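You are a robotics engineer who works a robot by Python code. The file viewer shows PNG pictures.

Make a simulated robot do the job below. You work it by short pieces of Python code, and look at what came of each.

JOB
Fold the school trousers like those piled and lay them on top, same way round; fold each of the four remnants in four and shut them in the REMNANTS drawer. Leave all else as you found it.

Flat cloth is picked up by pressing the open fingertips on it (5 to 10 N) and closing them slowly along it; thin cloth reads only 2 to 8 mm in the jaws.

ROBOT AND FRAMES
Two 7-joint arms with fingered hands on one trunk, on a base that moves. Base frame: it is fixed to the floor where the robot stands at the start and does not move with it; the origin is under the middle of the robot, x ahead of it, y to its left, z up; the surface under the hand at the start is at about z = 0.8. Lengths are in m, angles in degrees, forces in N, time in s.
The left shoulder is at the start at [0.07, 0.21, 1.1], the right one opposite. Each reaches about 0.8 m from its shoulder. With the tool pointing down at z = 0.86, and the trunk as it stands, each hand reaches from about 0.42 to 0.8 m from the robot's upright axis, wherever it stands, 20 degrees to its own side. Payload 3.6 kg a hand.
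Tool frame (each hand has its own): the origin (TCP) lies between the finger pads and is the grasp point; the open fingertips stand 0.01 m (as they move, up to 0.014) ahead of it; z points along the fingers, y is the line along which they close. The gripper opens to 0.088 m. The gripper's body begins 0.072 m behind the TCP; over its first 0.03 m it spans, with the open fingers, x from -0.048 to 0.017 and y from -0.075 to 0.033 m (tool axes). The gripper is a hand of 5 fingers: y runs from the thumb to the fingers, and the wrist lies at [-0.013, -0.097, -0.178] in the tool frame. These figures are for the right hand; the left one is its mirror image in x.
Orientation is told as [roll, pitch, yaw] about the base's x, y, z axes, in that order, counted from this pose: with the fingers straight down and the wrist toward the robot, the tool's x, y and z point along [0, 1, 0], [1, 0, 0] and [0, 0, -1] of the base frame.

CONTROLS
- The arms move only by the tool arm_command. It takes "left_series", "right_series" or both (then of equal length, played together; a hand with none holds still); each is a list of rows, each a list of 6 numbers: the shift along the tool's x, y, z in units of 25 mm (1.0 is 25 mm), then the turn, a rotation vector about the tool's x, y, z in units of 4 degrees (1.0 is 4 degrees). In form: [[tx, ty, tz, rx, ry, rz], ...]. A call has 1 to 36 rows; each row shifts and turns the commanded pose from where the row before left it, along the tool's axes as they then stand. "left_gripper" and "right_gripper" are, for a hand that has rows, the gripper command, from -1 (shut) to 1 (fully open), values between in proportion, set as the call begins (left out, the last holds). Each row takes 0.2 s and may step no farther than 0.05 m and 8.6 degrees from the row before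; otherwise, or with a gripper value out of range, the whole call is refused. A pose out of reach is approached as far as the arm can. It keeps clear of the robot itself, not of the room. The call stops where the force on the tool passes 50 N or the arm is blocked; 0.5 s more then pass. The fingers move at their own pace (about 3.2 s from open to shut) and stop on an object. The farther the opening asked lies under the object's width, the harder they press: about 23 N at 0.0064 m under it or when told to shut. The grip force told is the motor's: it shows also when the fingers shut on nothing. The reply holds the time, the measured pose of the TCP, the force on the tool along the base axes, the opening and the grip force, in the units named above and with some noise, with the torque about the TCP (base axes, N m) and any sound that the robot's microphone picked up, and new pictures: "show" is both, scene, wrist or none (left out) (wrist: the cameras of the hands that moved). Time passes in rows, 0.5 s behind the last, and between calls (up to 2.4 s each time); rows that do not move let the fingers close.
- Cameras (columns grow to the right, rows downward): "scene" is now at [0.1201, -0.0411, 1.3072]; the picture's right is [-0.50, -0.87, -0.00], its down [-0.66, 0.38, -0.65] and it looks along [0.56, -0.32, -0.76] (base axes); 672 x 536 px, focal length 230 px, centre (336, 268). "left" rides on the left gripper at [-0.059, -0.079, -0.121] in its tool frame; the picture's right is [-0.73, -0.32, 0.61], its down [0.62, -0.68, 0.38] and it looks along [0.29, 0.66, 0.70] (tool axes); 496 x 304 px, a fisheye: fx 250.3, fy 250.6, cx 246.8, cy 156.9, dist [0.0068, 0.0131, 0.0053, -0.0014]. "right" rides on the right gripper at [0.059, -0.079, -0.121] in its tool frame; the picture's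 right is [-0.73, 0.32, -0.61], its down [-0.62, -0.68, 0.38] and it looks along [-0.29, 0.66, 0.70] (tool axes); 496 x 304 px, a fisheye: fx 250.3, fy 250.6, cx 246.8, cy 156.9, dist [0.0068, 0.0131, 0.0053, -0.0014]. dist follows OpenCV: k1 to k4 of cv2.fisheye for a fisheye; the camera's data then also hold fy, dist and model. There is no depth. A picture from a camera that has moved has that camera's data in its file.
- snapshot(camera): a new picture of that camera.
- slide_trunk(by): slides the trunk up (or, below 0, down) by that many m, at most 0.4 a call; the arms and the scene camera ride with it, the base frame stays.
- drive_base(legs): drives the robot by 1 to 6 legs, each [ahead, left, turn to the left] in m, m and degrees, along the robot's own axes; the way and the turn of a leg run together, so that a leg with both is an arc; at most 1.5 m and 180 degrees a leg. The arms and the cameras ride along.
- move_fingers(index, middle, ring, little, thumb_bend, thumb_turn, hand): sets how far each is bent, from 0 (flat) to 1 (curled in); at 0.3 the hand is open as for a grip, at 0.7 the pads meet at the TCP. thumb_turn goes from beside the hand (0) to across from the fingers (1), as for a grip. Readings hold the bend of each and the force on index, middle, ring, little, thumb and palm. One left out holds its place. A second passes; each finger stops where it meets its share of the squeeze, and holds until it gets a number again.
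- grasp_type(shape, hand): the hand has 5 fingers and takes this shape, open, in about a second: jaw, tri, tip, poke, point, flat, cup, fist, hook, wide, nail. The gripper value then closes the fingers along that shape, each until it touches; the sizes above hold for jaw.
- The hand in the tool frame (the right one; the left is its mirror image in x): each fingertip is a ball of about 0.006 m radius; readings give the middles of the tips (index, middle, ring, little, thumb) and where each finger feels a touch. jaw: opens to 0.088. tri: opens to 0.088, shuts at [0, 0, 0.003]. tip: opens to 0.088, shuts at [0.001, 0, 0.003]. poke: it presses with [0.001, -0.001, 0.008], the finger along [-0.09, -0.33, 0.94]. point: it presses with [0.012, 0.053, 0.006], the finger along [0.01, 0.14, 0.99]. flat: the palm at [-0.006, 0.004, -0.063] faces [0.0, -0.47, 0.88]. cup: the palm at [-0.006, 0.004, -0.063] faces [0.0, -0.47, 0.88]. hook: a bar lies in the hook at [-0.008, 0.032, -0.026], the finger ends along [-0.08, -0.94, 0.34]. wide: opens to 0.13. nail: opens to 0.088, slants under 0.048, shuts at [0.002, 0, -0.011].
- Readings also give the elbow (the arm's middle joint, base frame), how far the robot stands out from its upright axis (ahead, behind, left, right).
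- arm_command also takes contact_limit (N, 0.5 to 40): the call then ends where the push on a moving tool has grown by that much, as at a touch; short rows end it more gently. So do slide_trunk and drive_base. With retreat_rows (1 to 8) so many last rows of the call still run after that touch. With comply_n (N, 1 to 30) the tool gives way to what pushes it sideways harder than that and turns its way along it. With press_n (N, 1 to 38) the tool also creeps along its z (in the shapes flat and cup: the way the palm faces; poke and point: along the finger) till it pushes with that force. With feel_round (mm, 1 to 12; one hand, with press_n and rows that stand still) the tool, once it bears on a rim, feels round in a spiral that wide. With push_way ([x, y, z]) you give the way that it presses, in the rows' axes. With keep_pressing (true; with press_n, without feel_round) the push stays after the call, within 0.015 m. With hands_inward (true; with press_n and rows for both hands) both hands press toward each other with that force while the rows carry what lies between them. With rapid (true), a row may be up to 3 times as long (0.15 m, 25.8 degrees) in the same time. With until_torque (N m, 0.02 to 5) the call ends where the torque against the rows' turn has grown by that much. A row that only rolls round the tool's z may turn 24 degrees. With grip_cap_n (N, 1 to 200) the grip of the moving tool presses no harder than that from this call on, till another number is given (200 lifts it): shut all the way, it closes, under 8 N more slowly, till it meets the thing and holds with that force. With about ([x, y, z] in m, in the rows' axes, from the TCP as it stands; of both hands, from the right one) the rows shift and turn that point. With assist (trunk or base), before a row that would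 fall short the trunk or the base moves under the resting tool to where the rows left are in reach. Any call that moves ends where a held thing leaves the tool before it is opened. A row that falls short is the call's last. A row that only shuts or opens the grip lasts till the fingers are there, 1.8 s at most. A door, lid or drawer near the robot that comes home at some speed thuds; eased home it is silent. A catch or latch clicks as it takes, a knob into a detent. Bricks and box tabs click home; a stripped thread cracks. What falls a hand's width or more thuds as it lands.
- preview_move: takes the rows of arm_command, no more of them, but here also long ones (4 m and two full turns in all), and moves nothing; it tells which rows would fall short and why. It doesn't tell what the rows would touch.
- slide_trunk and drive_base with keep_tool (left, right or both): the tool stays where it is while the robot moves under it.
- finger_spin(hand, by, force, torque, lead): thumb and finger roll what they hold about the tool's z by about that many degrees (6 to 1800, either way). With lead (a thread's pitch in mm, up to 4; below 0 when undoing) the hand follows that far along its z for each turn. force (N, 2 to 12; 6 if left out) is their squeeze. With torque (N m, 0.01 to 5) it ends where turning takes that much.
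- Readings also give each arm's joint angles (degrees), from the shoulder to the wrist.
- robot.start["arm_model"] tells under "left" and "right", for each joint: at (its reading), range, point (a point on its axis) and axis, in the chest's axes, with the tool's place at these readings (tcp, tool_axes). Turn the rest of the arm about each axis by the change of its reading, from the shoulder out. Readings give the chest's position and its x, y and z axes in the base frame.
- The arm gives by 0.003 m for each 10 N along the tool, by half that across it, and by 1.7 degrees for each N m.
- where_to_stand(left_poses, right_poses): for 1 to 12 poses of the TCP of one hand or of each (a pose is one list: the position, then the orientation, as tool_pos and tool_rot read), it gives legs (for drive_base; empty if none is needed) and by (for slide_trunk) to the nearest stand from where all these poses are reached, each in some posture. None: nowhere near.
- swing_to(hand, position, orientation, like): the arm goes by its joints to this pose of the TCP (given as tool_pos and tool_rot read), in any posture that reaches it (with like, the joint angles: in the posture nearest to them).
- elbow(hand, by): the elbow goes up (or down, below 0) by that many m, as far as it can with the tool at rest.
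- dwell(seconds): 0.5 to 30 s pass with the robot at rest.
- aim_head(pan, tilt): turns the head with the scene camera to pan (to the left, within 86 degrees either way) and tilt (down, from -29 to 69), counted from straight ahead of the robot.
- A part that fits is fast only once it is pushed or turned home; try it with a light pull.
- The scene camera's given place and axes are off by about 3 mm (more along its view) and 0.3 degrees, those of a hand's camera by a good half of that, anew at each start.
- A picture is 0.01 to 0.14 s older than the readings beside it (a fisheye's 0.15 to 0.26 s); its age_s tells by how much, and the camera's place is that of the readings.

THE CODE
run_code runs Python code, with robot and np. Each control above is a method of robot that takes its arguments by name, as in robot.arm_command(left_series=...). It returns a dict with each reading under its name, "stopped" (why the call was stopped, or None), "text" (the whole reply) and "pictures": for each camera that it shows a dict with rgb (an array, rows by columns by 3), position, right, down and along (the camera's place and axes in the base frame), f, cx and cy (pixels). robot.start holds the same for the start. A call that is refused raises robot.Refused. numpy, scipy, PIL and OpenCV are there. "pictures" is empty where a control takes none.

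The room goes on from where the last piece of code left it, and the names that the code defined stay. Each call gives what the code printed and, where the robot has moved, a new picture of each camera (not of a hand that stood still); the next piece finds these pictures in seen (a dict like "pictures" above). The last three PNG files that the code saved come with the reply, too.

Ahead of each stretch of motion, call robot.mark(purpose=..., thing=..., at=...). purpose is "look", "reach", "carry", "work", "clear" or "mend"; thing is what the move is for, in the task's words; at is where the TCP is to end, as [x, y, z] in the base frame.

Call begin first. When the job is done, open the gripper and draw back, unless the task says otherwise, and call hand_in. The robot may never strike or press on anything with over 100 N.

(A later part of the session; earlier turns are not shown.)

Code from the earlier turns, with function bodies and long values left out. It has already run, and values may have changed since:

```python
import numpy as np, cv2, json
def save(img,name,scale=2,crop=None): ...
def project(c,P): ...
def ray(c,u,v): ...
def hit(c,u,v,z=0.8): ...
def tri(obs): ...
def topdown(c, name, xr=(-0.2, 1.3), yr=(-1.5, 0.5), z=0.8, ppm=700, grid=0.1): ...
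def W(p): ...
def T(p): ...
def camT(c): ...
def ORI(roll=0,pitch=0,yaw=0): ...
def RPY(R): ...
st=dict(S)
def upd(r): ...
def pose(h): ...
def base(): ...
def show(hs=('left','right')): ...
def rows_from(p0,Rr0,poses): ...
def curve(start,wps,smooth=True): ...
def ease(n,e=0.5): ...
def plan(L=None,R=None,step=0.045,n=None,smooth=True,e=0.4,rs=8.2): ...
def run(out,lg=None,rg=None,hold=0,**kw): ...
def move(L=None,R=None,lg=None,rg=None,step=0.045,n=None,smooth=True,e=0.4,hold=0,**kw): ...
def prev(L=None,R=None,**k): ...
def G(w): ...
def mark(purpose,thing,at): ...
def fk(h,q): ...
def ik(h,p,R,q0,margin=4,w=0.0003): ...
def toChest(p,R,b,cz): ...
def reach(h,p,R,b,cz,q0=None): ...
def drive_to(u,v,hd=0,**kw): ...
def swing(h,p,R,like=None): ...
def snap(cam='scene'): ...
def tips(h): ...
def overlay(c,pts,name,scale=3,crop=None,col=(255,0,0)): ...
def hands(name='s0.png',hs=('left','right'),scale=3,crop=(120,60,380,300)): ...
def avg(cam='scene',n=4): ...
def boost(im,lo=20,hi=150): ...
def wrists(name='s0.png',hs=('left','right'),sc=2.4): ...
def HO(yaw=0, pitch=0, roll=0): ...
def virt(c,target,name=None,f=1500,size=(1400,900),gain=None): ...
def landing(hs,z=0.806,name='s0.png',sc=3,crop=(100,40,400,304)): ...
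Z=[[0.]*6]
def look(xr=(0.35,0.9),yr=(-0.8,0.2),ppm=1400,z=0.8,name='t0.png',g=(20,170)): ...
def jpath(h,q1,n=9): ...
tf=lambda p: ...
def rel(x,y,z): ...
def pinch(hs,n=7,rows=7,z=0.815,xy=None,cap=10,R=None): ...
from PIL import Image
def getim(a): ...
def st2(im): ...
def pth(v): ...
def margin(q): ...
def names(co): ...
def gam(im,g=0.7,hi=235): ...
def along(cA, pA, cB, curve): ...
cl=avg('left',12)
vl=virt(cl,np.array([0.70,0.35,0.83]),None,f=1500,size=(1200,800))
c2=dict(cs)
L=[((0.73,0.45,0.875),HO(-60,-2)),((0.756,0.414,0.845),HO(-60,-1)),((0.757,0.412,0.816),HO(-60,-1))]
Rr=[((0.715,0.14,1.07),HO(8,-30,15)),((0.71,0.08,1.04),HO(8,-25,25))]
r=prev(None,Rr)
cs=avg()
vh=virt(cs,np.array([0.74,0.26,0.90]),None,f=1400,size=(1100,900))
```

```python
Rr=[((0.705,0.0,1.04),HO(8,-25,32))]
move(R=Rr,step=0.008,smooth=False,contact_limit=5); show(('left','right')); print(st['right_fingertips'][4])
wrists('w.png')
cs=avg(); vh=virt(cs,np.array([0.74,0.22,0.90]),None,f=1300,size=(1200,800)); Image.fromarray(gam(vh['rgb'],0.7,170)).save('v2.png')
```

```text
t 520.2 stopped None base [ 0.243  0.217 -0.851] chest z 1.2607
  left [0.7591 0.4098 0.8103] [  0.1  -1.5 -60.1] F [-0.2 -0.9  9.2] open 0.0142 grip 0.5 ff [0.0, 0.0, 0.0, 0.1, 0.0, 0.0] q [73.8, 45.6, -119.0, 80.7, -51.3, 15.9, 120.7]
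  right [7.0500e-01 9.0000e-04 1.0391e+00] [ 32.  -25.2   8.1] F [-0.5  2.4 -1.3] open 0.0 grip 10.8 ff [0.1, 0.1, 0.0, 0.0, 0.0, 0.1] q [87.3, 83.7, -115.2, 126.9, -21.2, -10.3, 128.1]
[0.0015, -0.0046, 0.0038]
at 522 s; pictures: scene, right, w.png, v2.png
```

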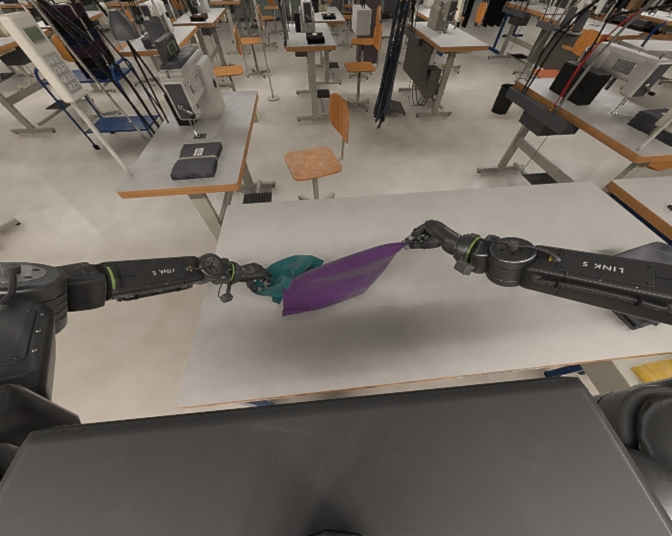

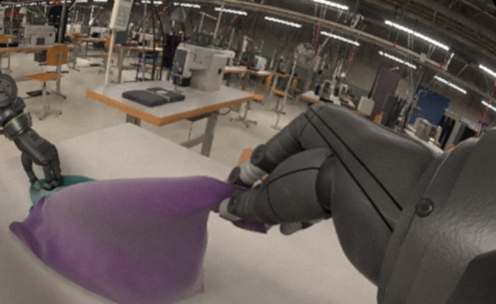

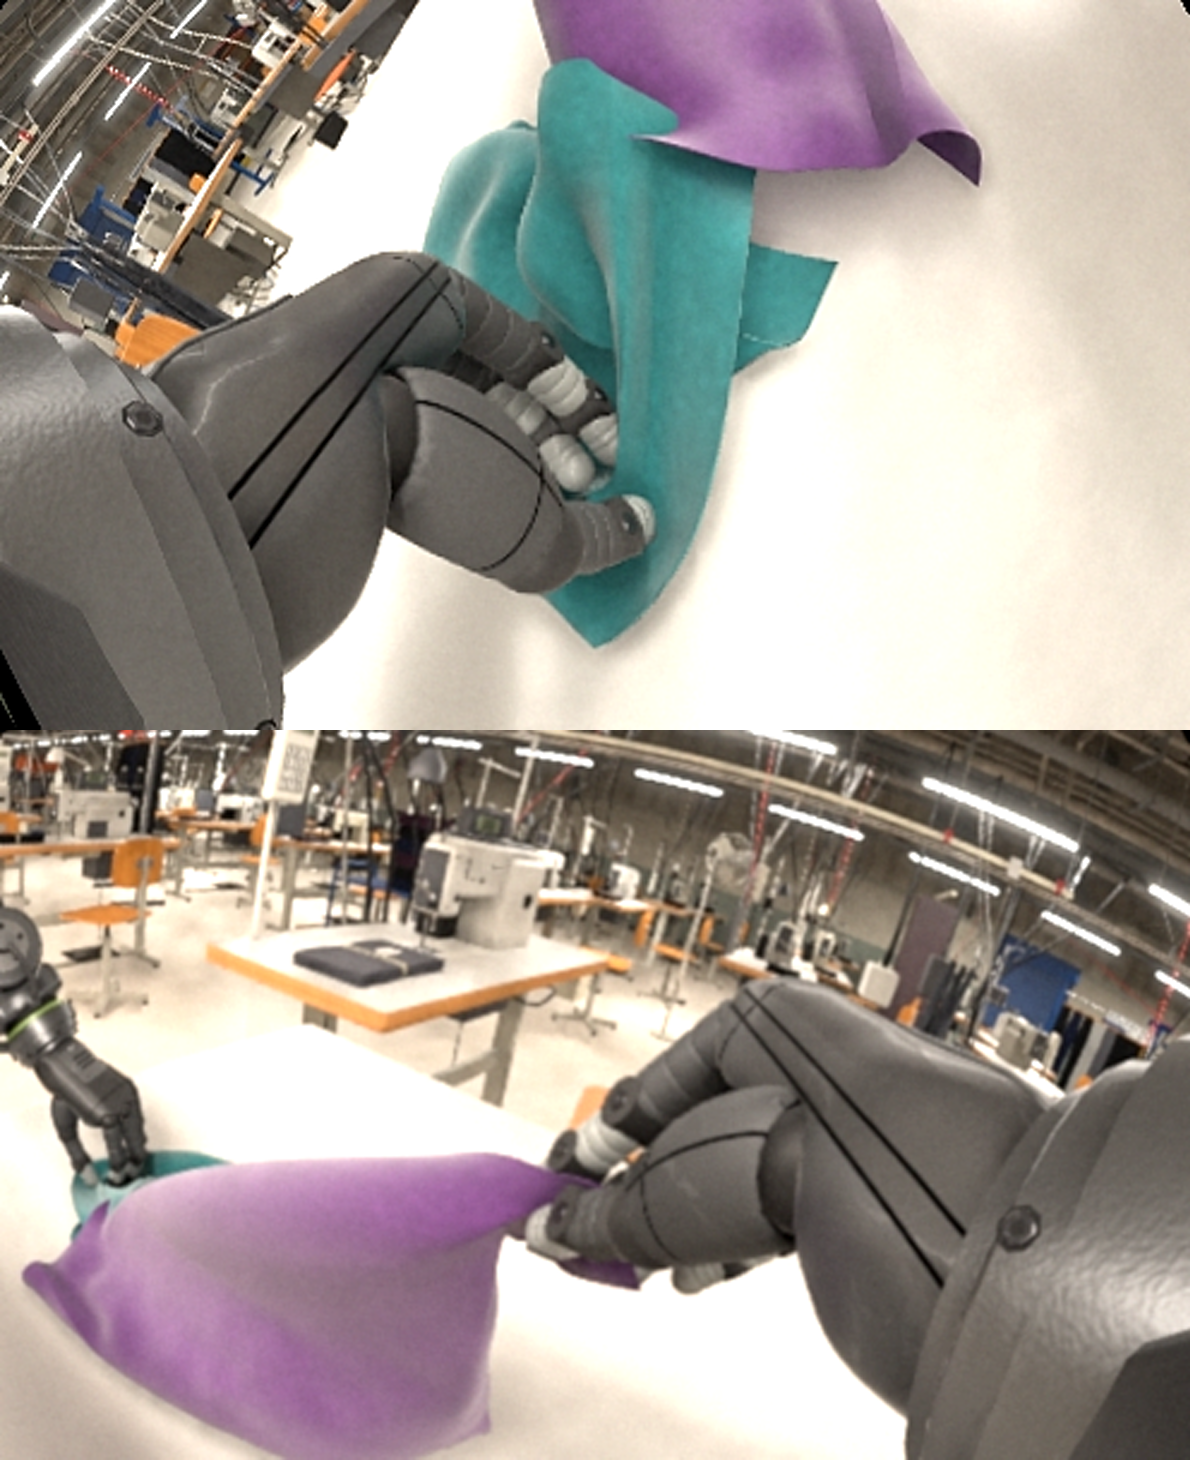

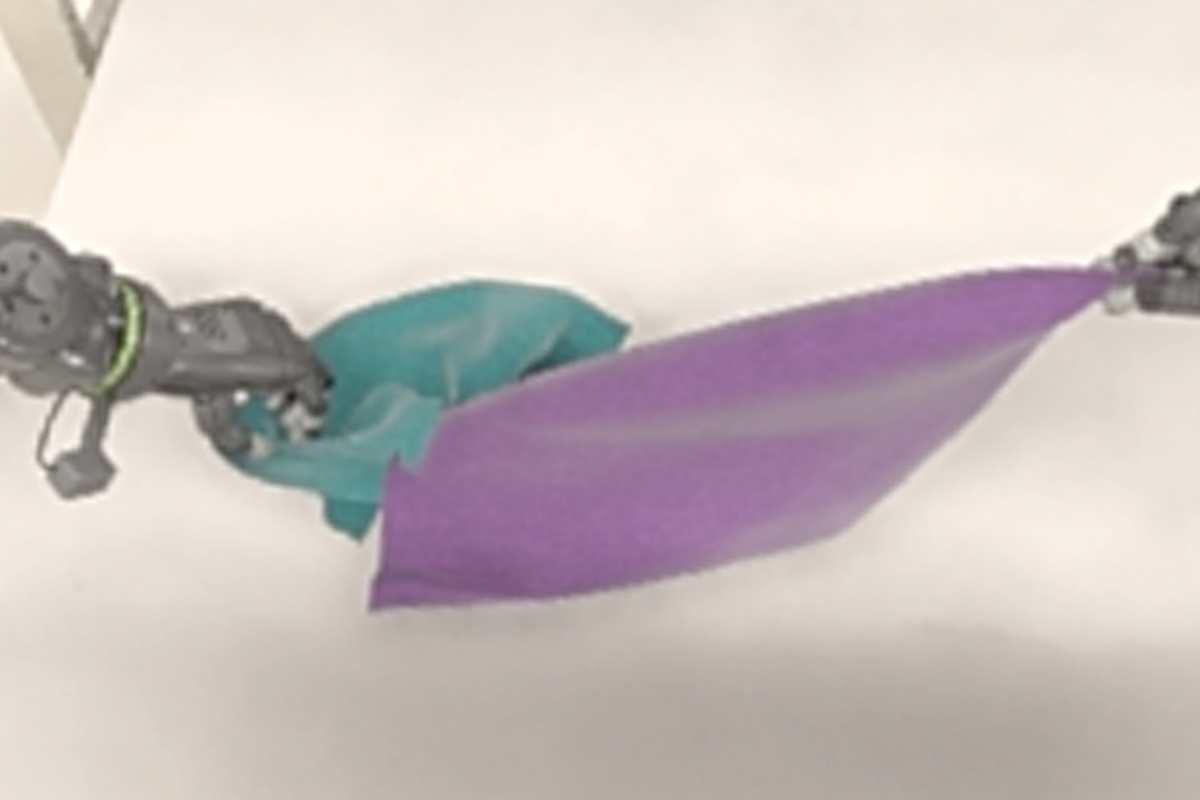

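```python
pp=pose('right')[0]
d=np.array([-0.05,-0.88,0.47])
move(R=[(tuple(pp+0.03*d),HO(8,-25,35))],step=0.004,smooth=False,contact_limit=5,grip_cap_n=14); show(('left','right')); print(st['right_fingertips'])
wrists('w.png')
```

```text
t 524.1 stopped None base [ 0.243  0.217 -0.851] chest z 1.2607
  left [0.7586 0.4091 0.8107] [  0.1  -1.7 -60.2] F [-1.1 -3.4  9.8] open 0.0146 grip 0.3 ff [0.0, 0.1, 0.1, 0.1, 0.0, 0.1] q [73.6, 45.7, -118.8, 80.8, -51.2, 16.0, 120.4]
  right [ 0.703  -0.0249  1.0524] [ 34.8 -24.7   7.8] F [ 0.4  5.1 -3.4] open 0.0 grip 14.0 ff [0.1, 0.0, 0.0, 0.1, 0.0, 0.0] q [80.2, 88.2, -105.3, 124.2, -26.7, -1.2, 135.6]
[[0.006, 0.0065, 0.0038], [-0.0099, -0.0023, 0.0025], [-0.0232, -0.0025, 0.0], [-0.0358, -0.0007, -0.0098], [0.0015, -0.0046, 0.0038]]
at 525 s; pictures: scene, right, w.png
```

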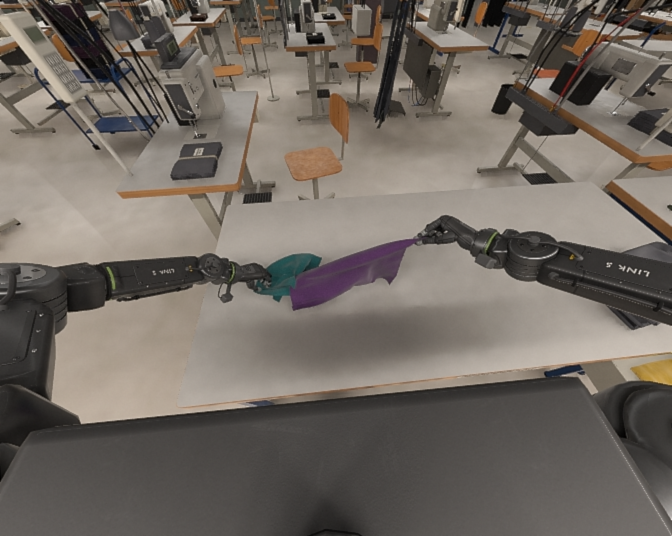

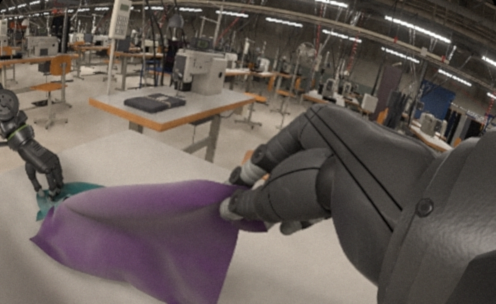

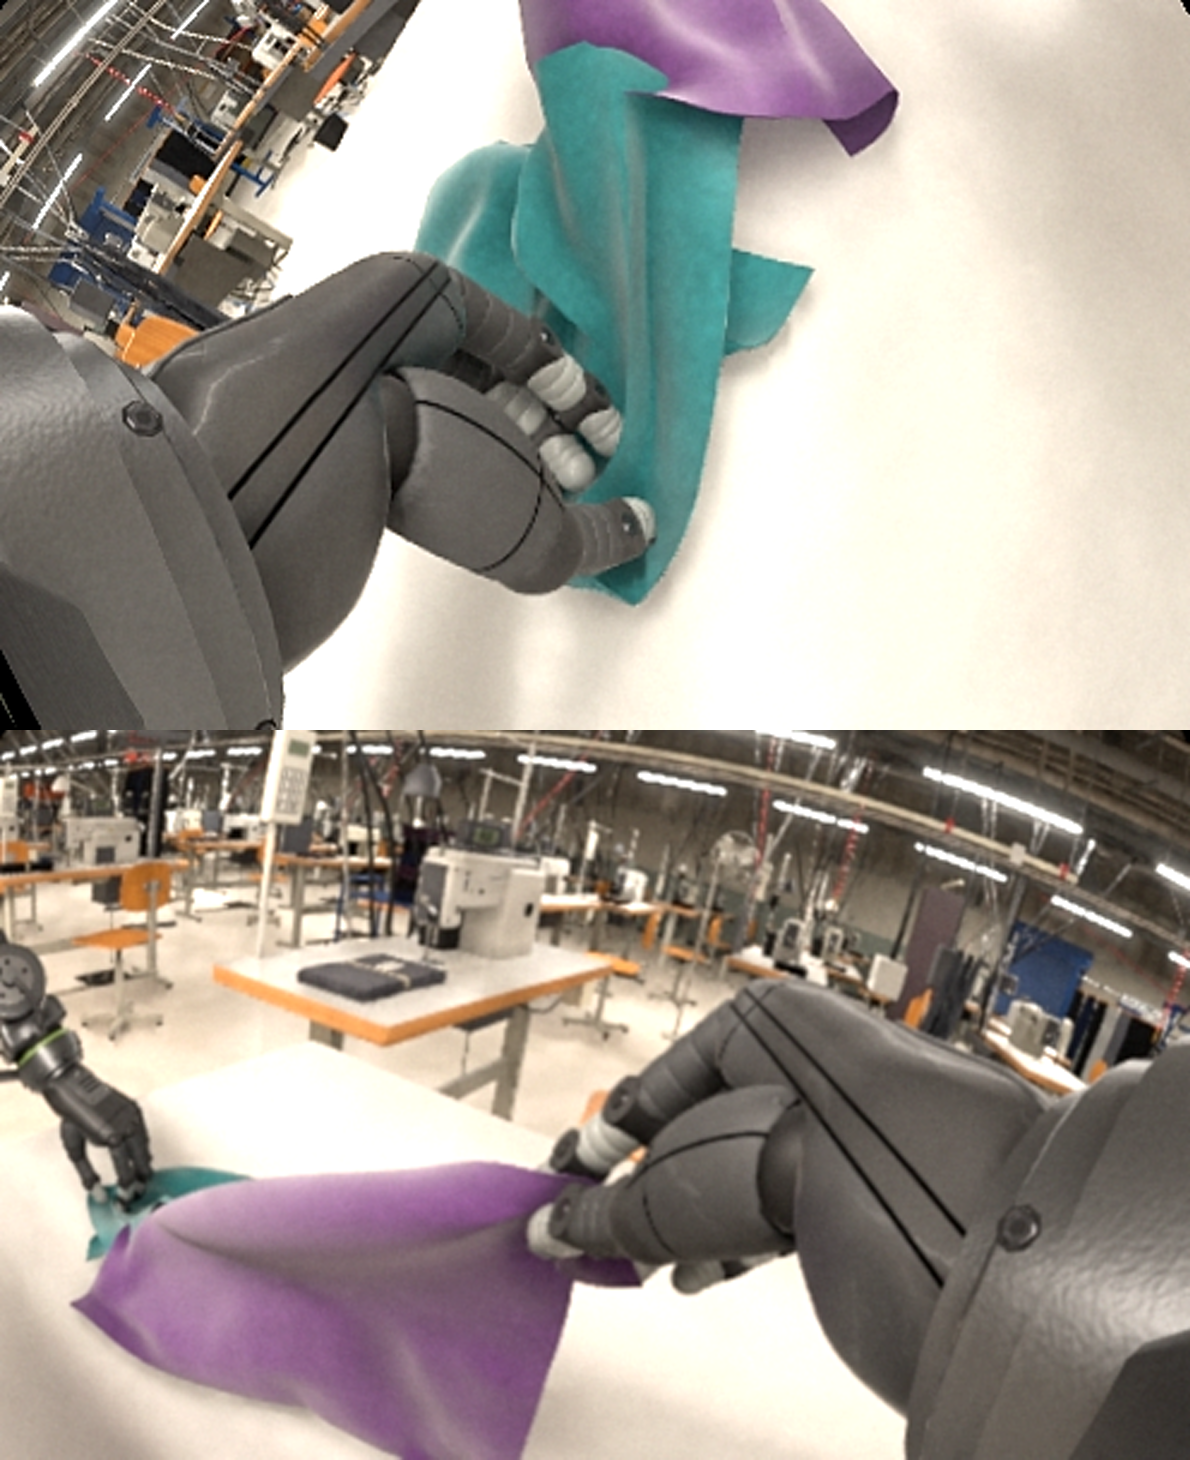

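```python
upd(robot.arm_command(left_series=Z*10,press_n=26,keep_pressing=True)); show(('left','right'))
pp=pose('right')[0]
d=np.array([-0.08,-0.99,0.05])
move(R=[(tuple(pp+0.035*d),HO(8,-25,38))],step=0.004,smooth=False,contact_limit=7); show(('left','right')); print(st['right_fingertips'])
wrists('w.png')
```

```text
t 526.7 stopped None base [ 0.243  0.218 -0.851] chest z 1.2608
  left [0.7588 0.4086 0.8103] [  0.2  -1.8 -60.1] F [-2.3 -2.5 25.7] open 0.0155 grip 0.1 ff [0.1, 0.1, 0.0, 0.1, 0.0, 0.0] q [73.0, 45.4, -118.2, 80.1, -50.9, 16.2, 119.9]
  right [ 0.702  -0.0253  1.053 ] [ 34.8 -24.8   7.8] F [ 0.5  5.3 -3. ] open 0.0 grip 14.4 ff [0.0, 0.0, 0.0, 0.0, 0.0, 0.1] q [80.0, 88.0, -105.1, 124.0, -26.8, -1.1, 135.7]
STOP stopped in row 10 (right hand): the force on the tool changed by as much as was asked; the commanded pose now lies on the row's line, as far along as the tool got
t 529.3 stopped stopped in row 10 (right hand): the force on the tool changed by as much as was asked; the commanded pose now lies on the row's line, as far along as the tool got base [ 0.243  0.217 -0.851] chest z 1.261
  left [0.7591 0.407  0.8102] [  0.   -2.1 -60.2] F [-2.  -5.7 23.9] open 0.0155 grip 0.5 ff [0.0, 0.0, 0.1, 0.0, 0.0, 0.0] q [72.5, 45.5, -117.4, 80.0, -50.6, 16.3, 119.4]
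  right [ 0.7006 -0.0477  1.054 ] [ 37.7 -25.1   7.9] F [-0.1  9.9 -5.4] open 0.0 grip 14.5 ff [0.0, 0.0, 0.0, 0.1, 0.0, 0.0] q [73.5, 90.0, -99.0, 119.8, 11.9, 7.7, 98.0]
[[0.0072, 0.007, 0.0047], [-0.0099, -0.0023, 0.0025], [-0.0232, -0.0025, 0.0], [-0.0358, -0.0007, -0.0098], [0.0009, -0.0043, 0.0037]]
at 530 s; pictures: scene, right, w.png
```

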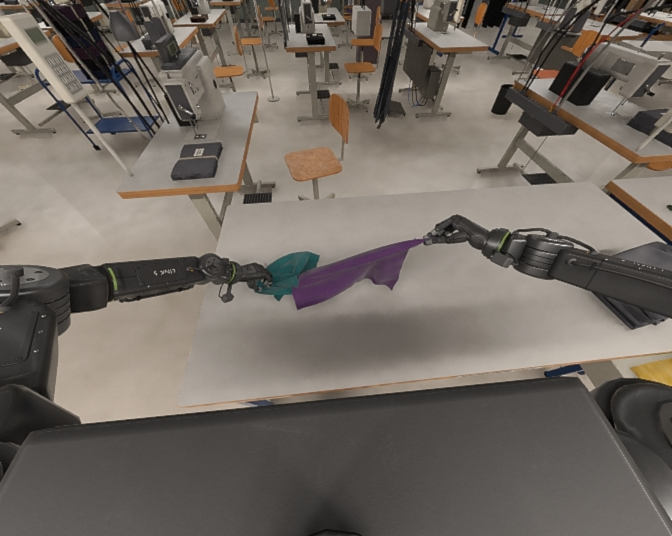

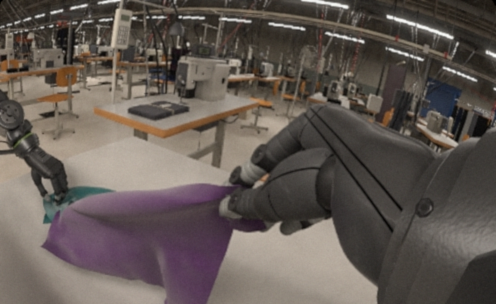

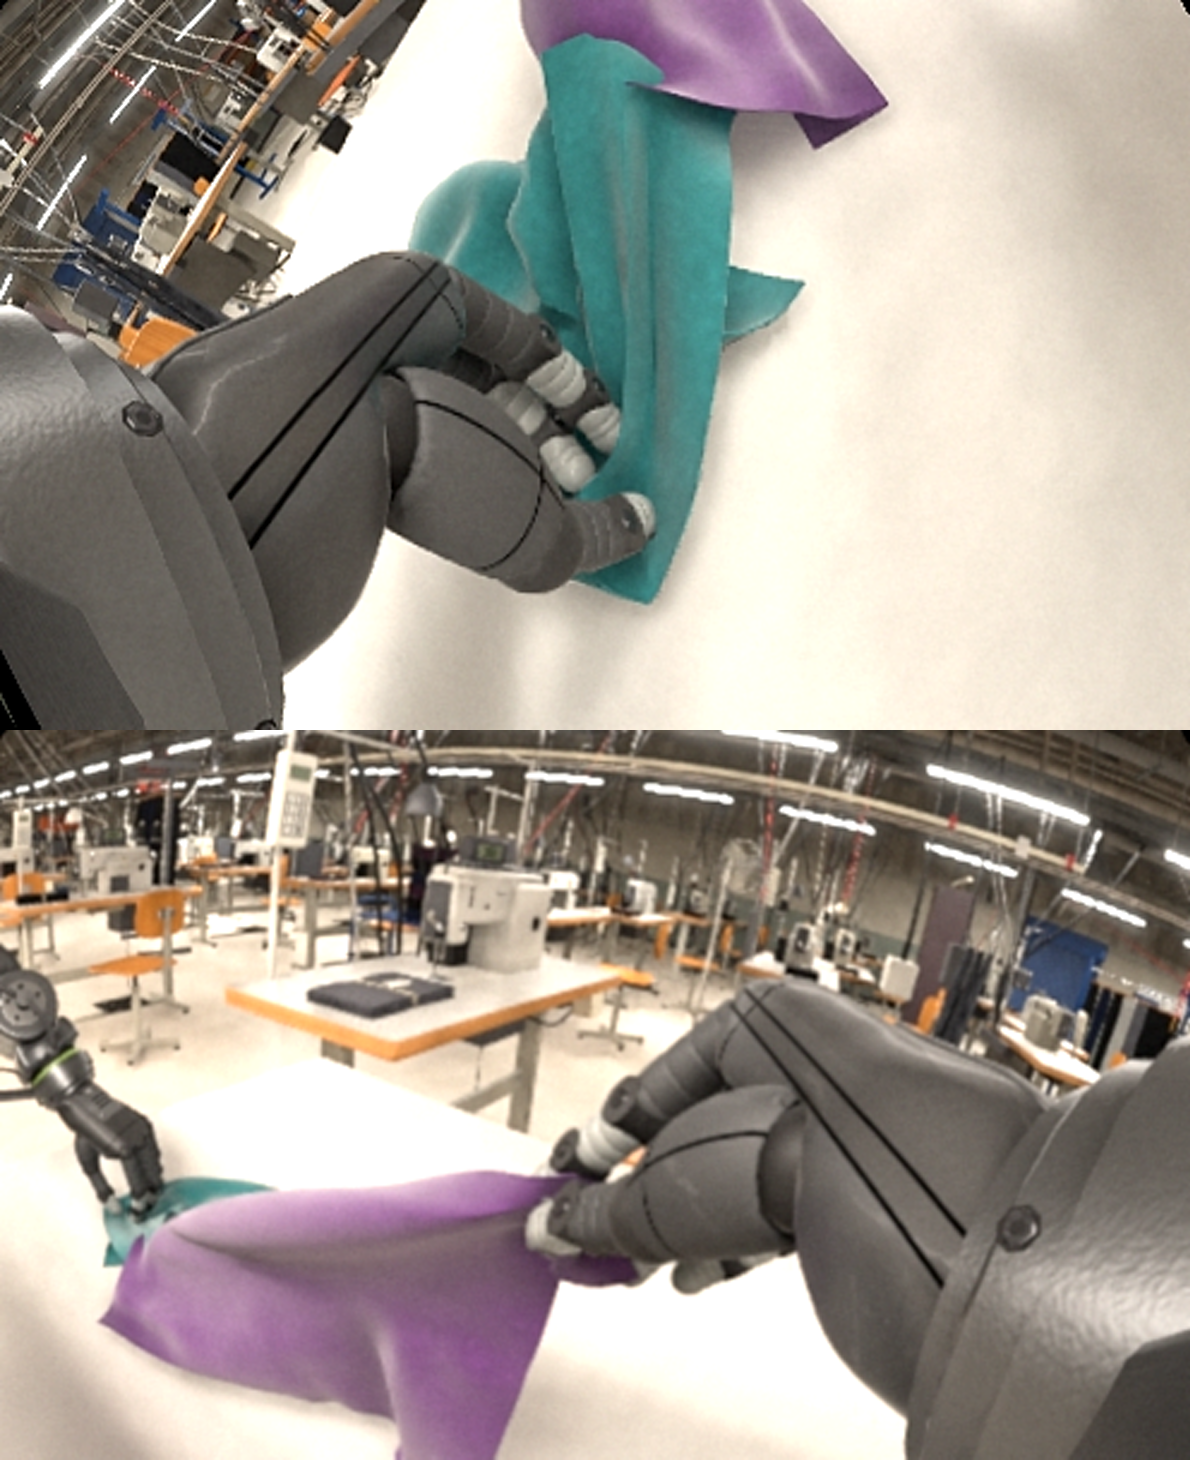

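```python
Rr=[((0.70,-0.055,1.0),HO(8,-18,48)),((0.70,-0.075,0.93),HO(8,-8,60)),((0.70,-0.088,0.885),HO(8,0,65))]
r=prev(None,Rr+[((0.70,-0.16,0.885),HO(8,0,65))]); print(r['text'][:200])
if 'every row' in r['text']:
    move(R=Rr,step=0.02); show(('left','right')); print(st['right_fingertips'])
    cl=avg('left',12); cr=avg('right',12)
    vl=virt(cl,np.array([0.725,0.29,0.83]),None,f=1400,size=(1200,700)); Image.fromarray(gam(vl['rgb'],0.65,220)).save('v.png')
    cs=avg(); vh=virt(cs,np.array([0.73,0.20,0.84]),None,f=1600,size=(1400,700)); Image.fromarray(gam(vh['rgb'],0.7,170)).save('v2.png')
```

```text
8 rows: every row is in reach
right fingertips at the last pose, as now bent (base frame): [[0.606, -0.393, 0.89], [0.596, -0.4, 0.875], [0.594, -0.408, 0.865], [0.593, -0.423, 0.857], [0.595, -0.394, 0.885]]
every row is in reach
right fingertips at the last pose, as now bent (base frame): [[0.606, -0.393, 0.89], [0.596, -0.4, 0.875], [0.594, -0.408, 0.865], [0.593, -0.423, 0.857], [0.595, -0.394, 0.885]]
t 533.5 stopped None base [ 0.243  0.218 -0.851] chest z 1.2611
  left [0.759  0.4071 0.8102] [  0.2  -2.1 -60.2] F [-1.4 -5.8 25.6] open 0.0155 grip 0.7 ff [0.0, 0.0, 0.1, 0.0, 0.0, 0.0] q [72.3, 45.6, -117.2, 79.9, -50.6, 16.4, 119.1]
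  right [ 0.7004 -0.0892  0.886 ] [65.1 -0.1  8. ] F [-0.9  5.3 -0.5] open 0.0 grip 14.0 ff [0.0, 0.0, 0.1, 0.1, 0.0, 0.0] q [57.8, 64.4, -108.1, 70.5, 18.8, 50.3, 116.1]
[[0.0072, 0.007, 0.0047], [-0.0099, -0.0023, 0.0025], [-0.0232, -0.0025, 0.0], [-0.0358, -0.0007, -0.0098], [0.0009, -0.0043, 0.0037]]
at 533 s; pictures: scene, right, v.png, v2.png
```

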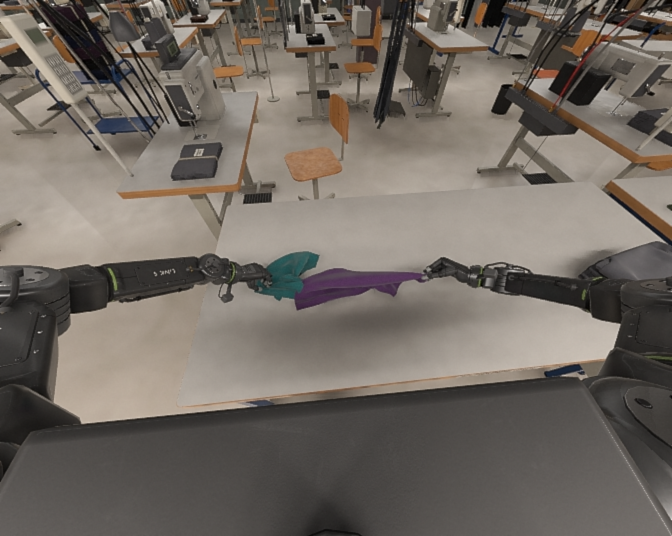

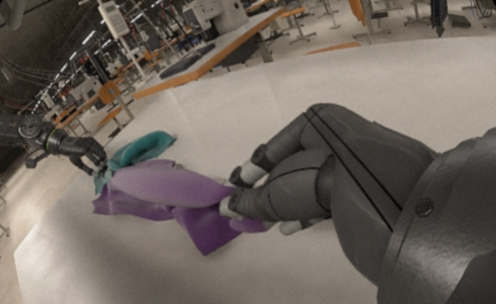

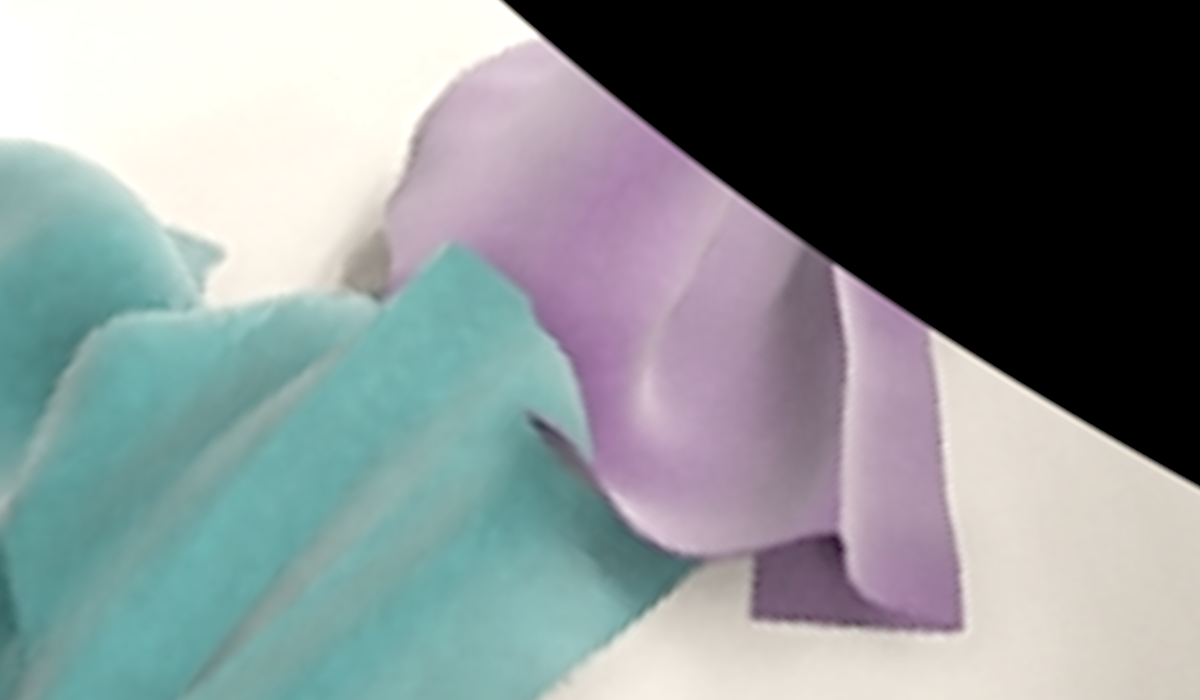

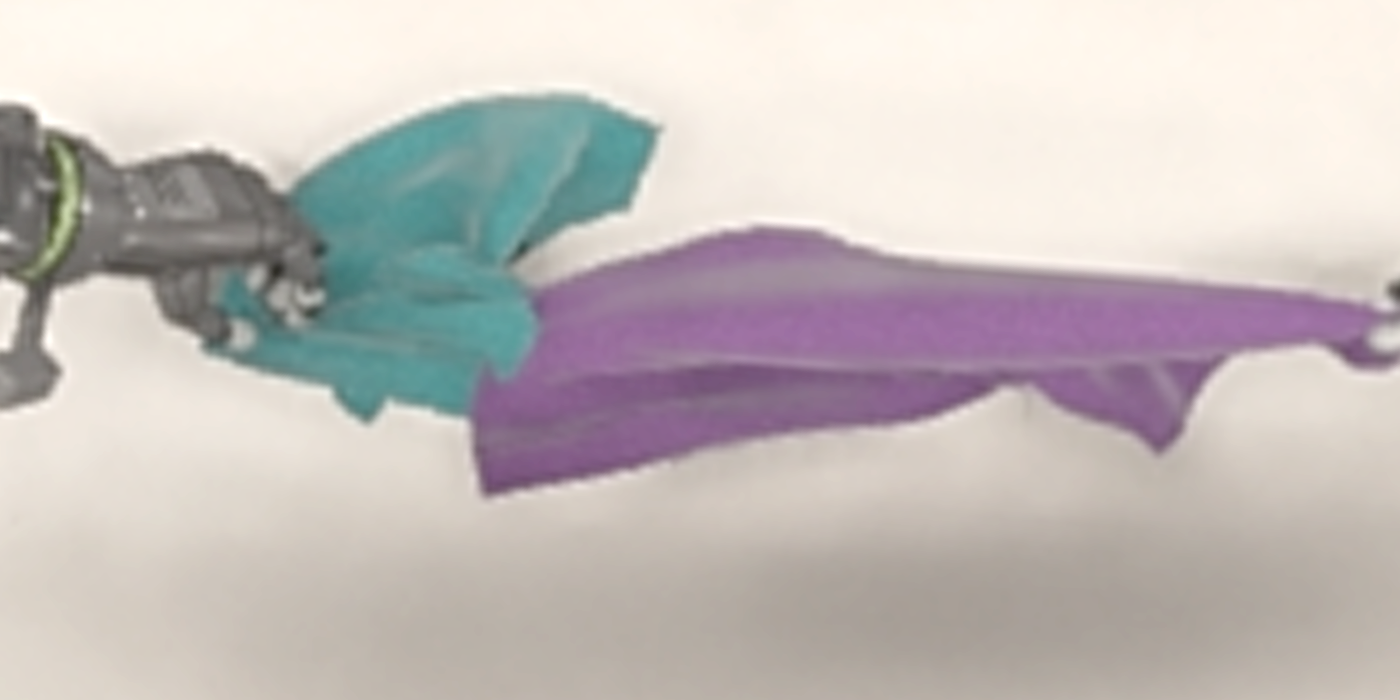

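```python
pp=pose('right')[0]
move(R=[((pp[0]-0.006,pp[1]-0.06,pp[2]),HO(8,0,65))],step=0.004,smooth=False,contact_limit=13,grip_cap_n=16); show(('left','right')); print(st['right_fingertips'])
cl=avg('left',8)
vl=virt(cl,np.array([0.725,0.28,0.83]),None,f=1400,size=(1200,700)); Image.fromarray(gam(vl['rgb'],0.65,220)).save('v.png')
cs=avg(); vh=virt(cs,np.array([0.73,0.17,0.84]),None,f=1500,size=(1400,700)); Image.fromarray(gam(vh['rgb'],0.7,170)).save('v2.png')
wrists('w.png')
```

```text
STOP stopped in row 18 (right hand): the force on the tool changed by as much as was asked; the commanded pose now lies on the row's line, as far along as the tool got
t 537.6 stopped stopped in row 18 (right hand): the force on the tool changed by as much as was asked; the commanded pose now lies on the row's line, as far along as the tool got base [ 0.243  0.217 -0.851] chest z 1.2612
  left [0.7584 0.4056 0.8106] [ -0.   -2.6 -60.4] F [-2.7 -8.9 26.5] open 0.016 grip 0.6 ff [0.0, 0.0, 0.0, 0.0, 0.1, 0.0] q [71.8, 45.7, -116.4, 79.9, -50.3, 16.7, 118.4]
  right [ 0.6945 -0.1318  0.8844] [65.1  0.1  8.6] F [ 0.  13.4 -1.8] open 0.0 grip 15.9 ff [0.0, 0.0, 0.0, 0.1, 0.1, 0.0] q [58.1, 63.6, -111.0, 60.9, 19.1, 59.7, 117.3]
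[[0.0058, 0.0109, 0.0061], [-0.008, -0.0059, 0.0014], [-0.0232, -0.0025, 0.0], [-0.0358, -0.0007, -0.0098], [0.0071, -0.0002, 0.0025]]
at 538 s; pictures: scene, right, v.png, v2.png, w.png
```

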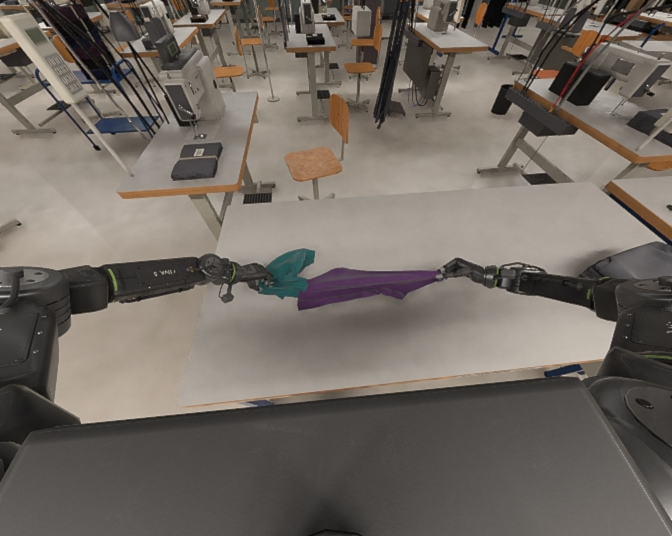

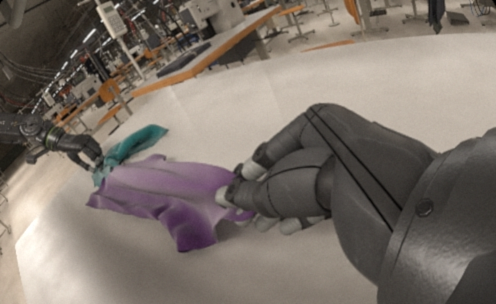

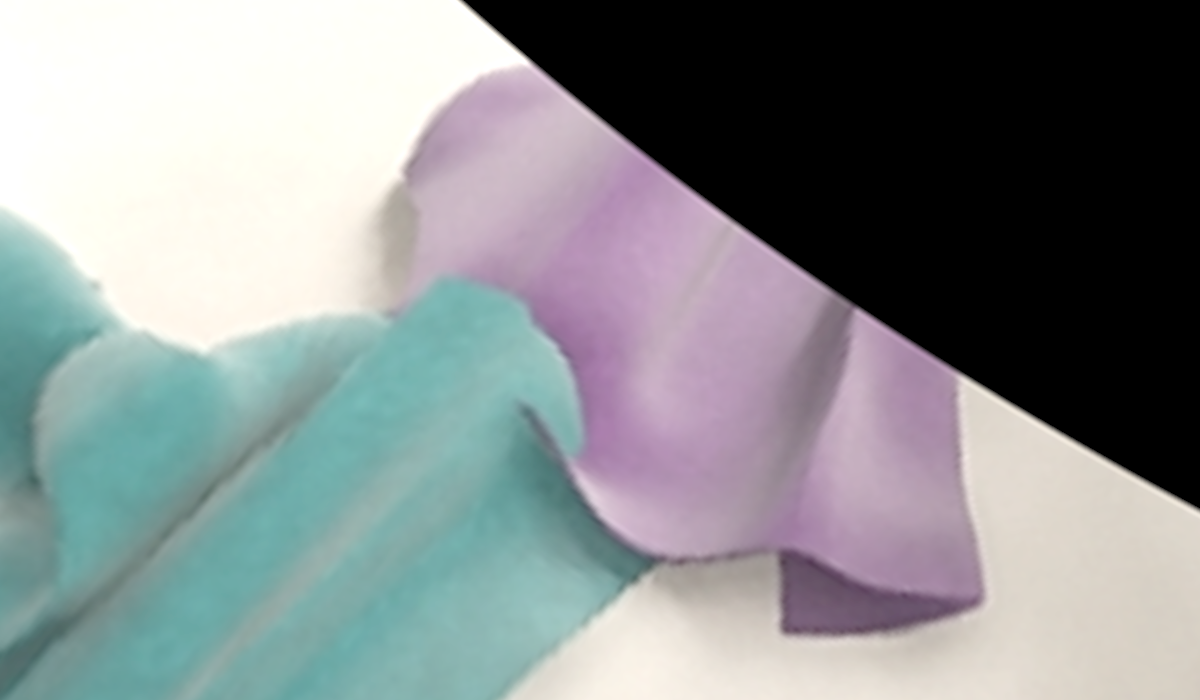

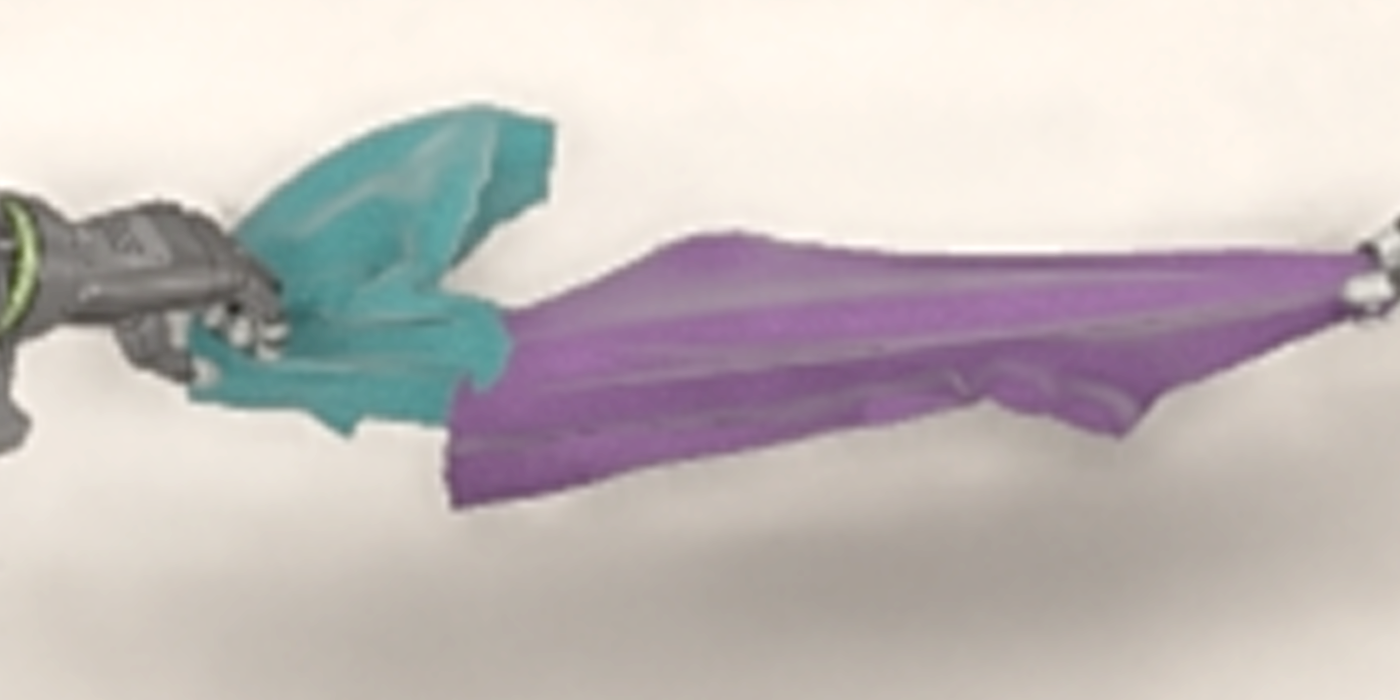

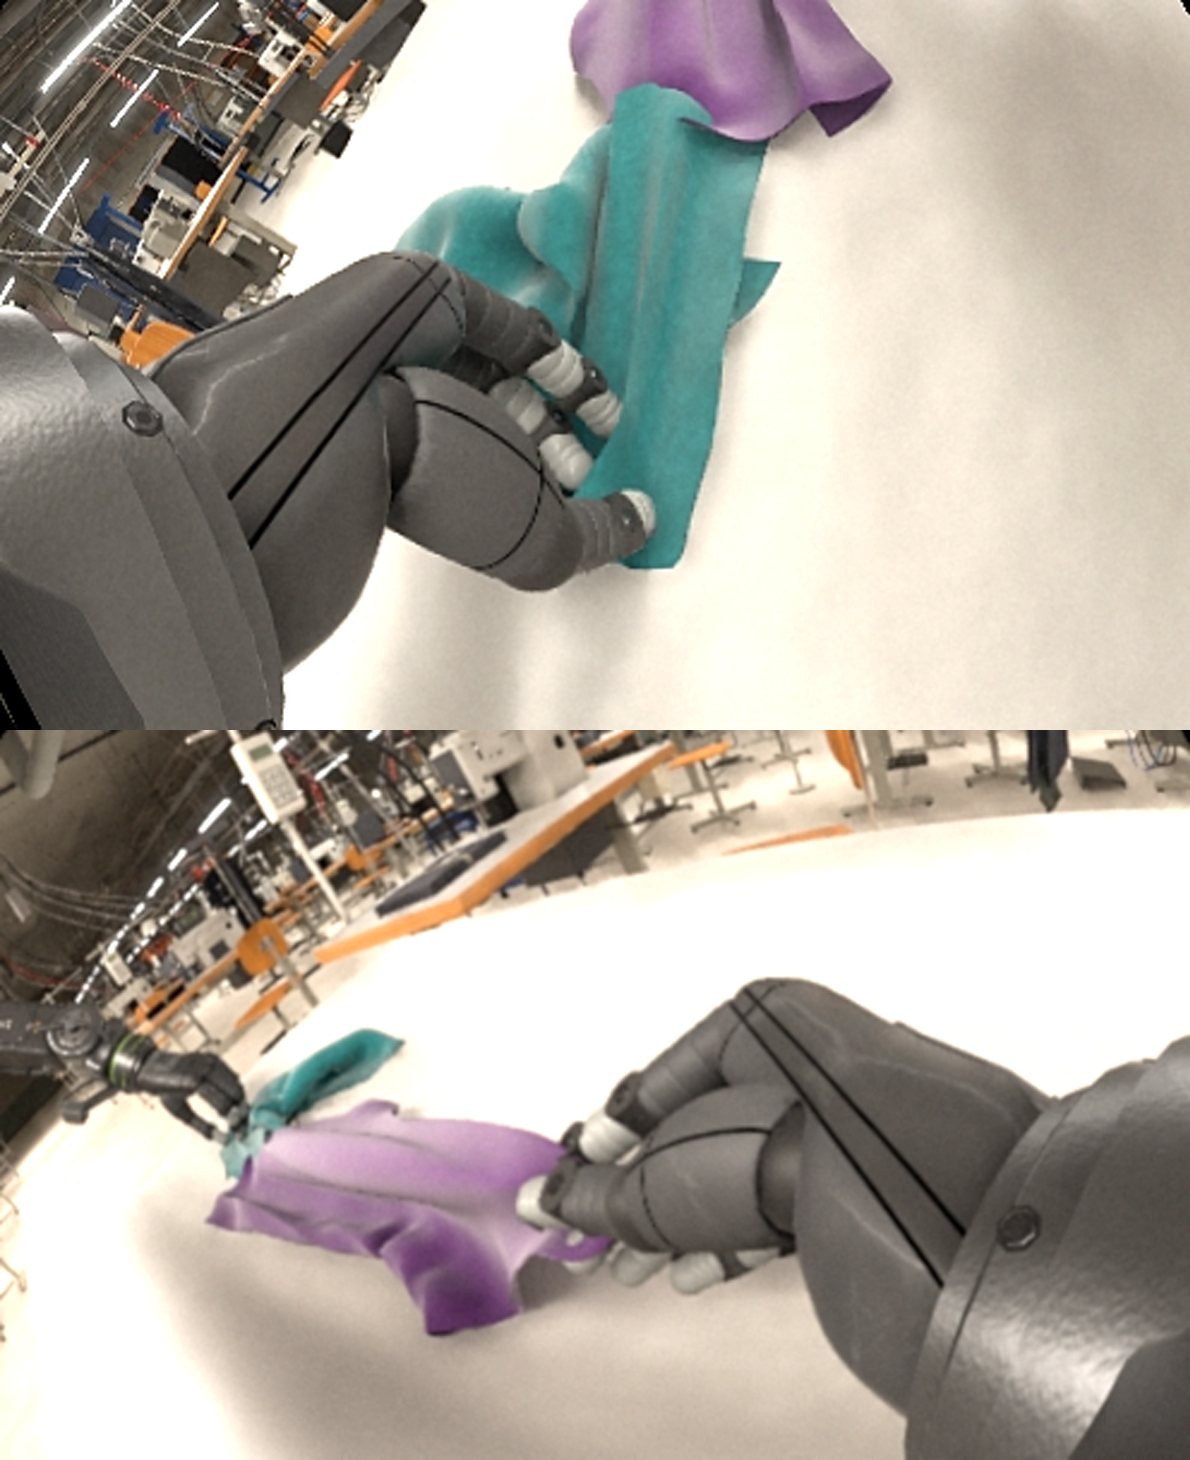

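```python
mark('mend','purple remnant: slacken and lay it down',(0.80,-0.065,0.825))
Rr=[((0.705,-0.085,0.88),HO(8,0,58)),((0.75,-0.072,0.85),HO(8,0,35)),((0.80,-0.06,0.826),HO(8,0,15))]
r=prev(None,Rr); print(r['text'][:100])
move(R=Rr,step=0.016,grip_cap_n=11)
move(R=[((0.80,-0.068,0.832),HO(8,0,15))],n=5,rg=G(0.04))
L=[((0.758,0.41,0.84),HO(-60,-2)),((0.74,0.44,0.93),HO(-55,-2))]
Rr=[((0.795,-0.08,0.87),HO(8,0,12)),((0.74,-0.06,0.96),HO(5,-8,0))]
r=prev(L,Rr); print(r['text'][:100])
move(L=L,R=Rr,lg=G(0.03)); show(('left','right'))
cs=avg('scene',10); c2=dict(cs); c2['rgb']=gam(cs['rgb'],0.7,170); topdown(c2,'t0.png',xr=(0.5,1.0),yr=(-0.15,0.55),z=0.808,ppm=1800,grid=0.05)
cl=avg('left',10); vl=virt(cl,np.array([0.74,0.30,0.81]),None,f=1100,size=(1200,900)); Image.fromarray(gam(vl['rgb'],0.65,220)).save('v.png')
```

```text
8 rows: every row is in reach
right fingertips at the last pose, as now bent (base frame): [[0.74, -0.341, 0.823], [0.72, -0.351, 0.825], [0.72, -0.366, 0.822], [0.719, -0.382, 0.828], [0.729, -0.338, 0.827]]
every row is in reach
right fingertips at the last pose, as now bent (base frame): [[0.74, -0.341, 0
4 rows: every row is in reach
left fingertips at the last pose, as now bent (base frame): [[0.848, 0.132, 0.915], [0.861, 0.142, 0.916], [0.873, 0.151, 0.918], [0.886, 0.151, 0.929], [0.846, 0.161, 0.917]]
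right fingertips at the last pose, as now bent (base frame): [[0.697, -0.322, 0.961], [0.693, -0.335, 0.961], [0.689, -0.349, 0.964], [0.686, -0.361, 0.974], [0.645, -0.312, 0.955]]
every row is in reach
left fingertips at the last pose, as now bent (base frame): [[0.848, 0.132, 0.
t 546.6 stopped None base [ 0.243  0.218 -0.851] chest z 1.2605
  left [0.7398 0.4432 0.9191] [ -0.1  -0.8 -54.8] F [-0.   0.4  0.4] open 0.0292 grip 0.0 ff [0.0, 0.0, 0.1, 0.0, 0.1, 0.1] q [103.6, 55.0, -140.6, 101.7, -61.2, 14.3, 143.5]
  right [ 0.741  -0.0598  0.9601] [-0.1 -7.9  5.3] F [-0.3 -0.1 -0.2] open 0.0405 grip 0.1 ff [0.1, 0.0, 0.0, 0.0, 0.1, 0.1] q [102.5, 66.7, -132.6, 119.9, 24.1, -41.1, 84.4]
at 547 s; pictures: scene, right, left, t0.png, v.png
```

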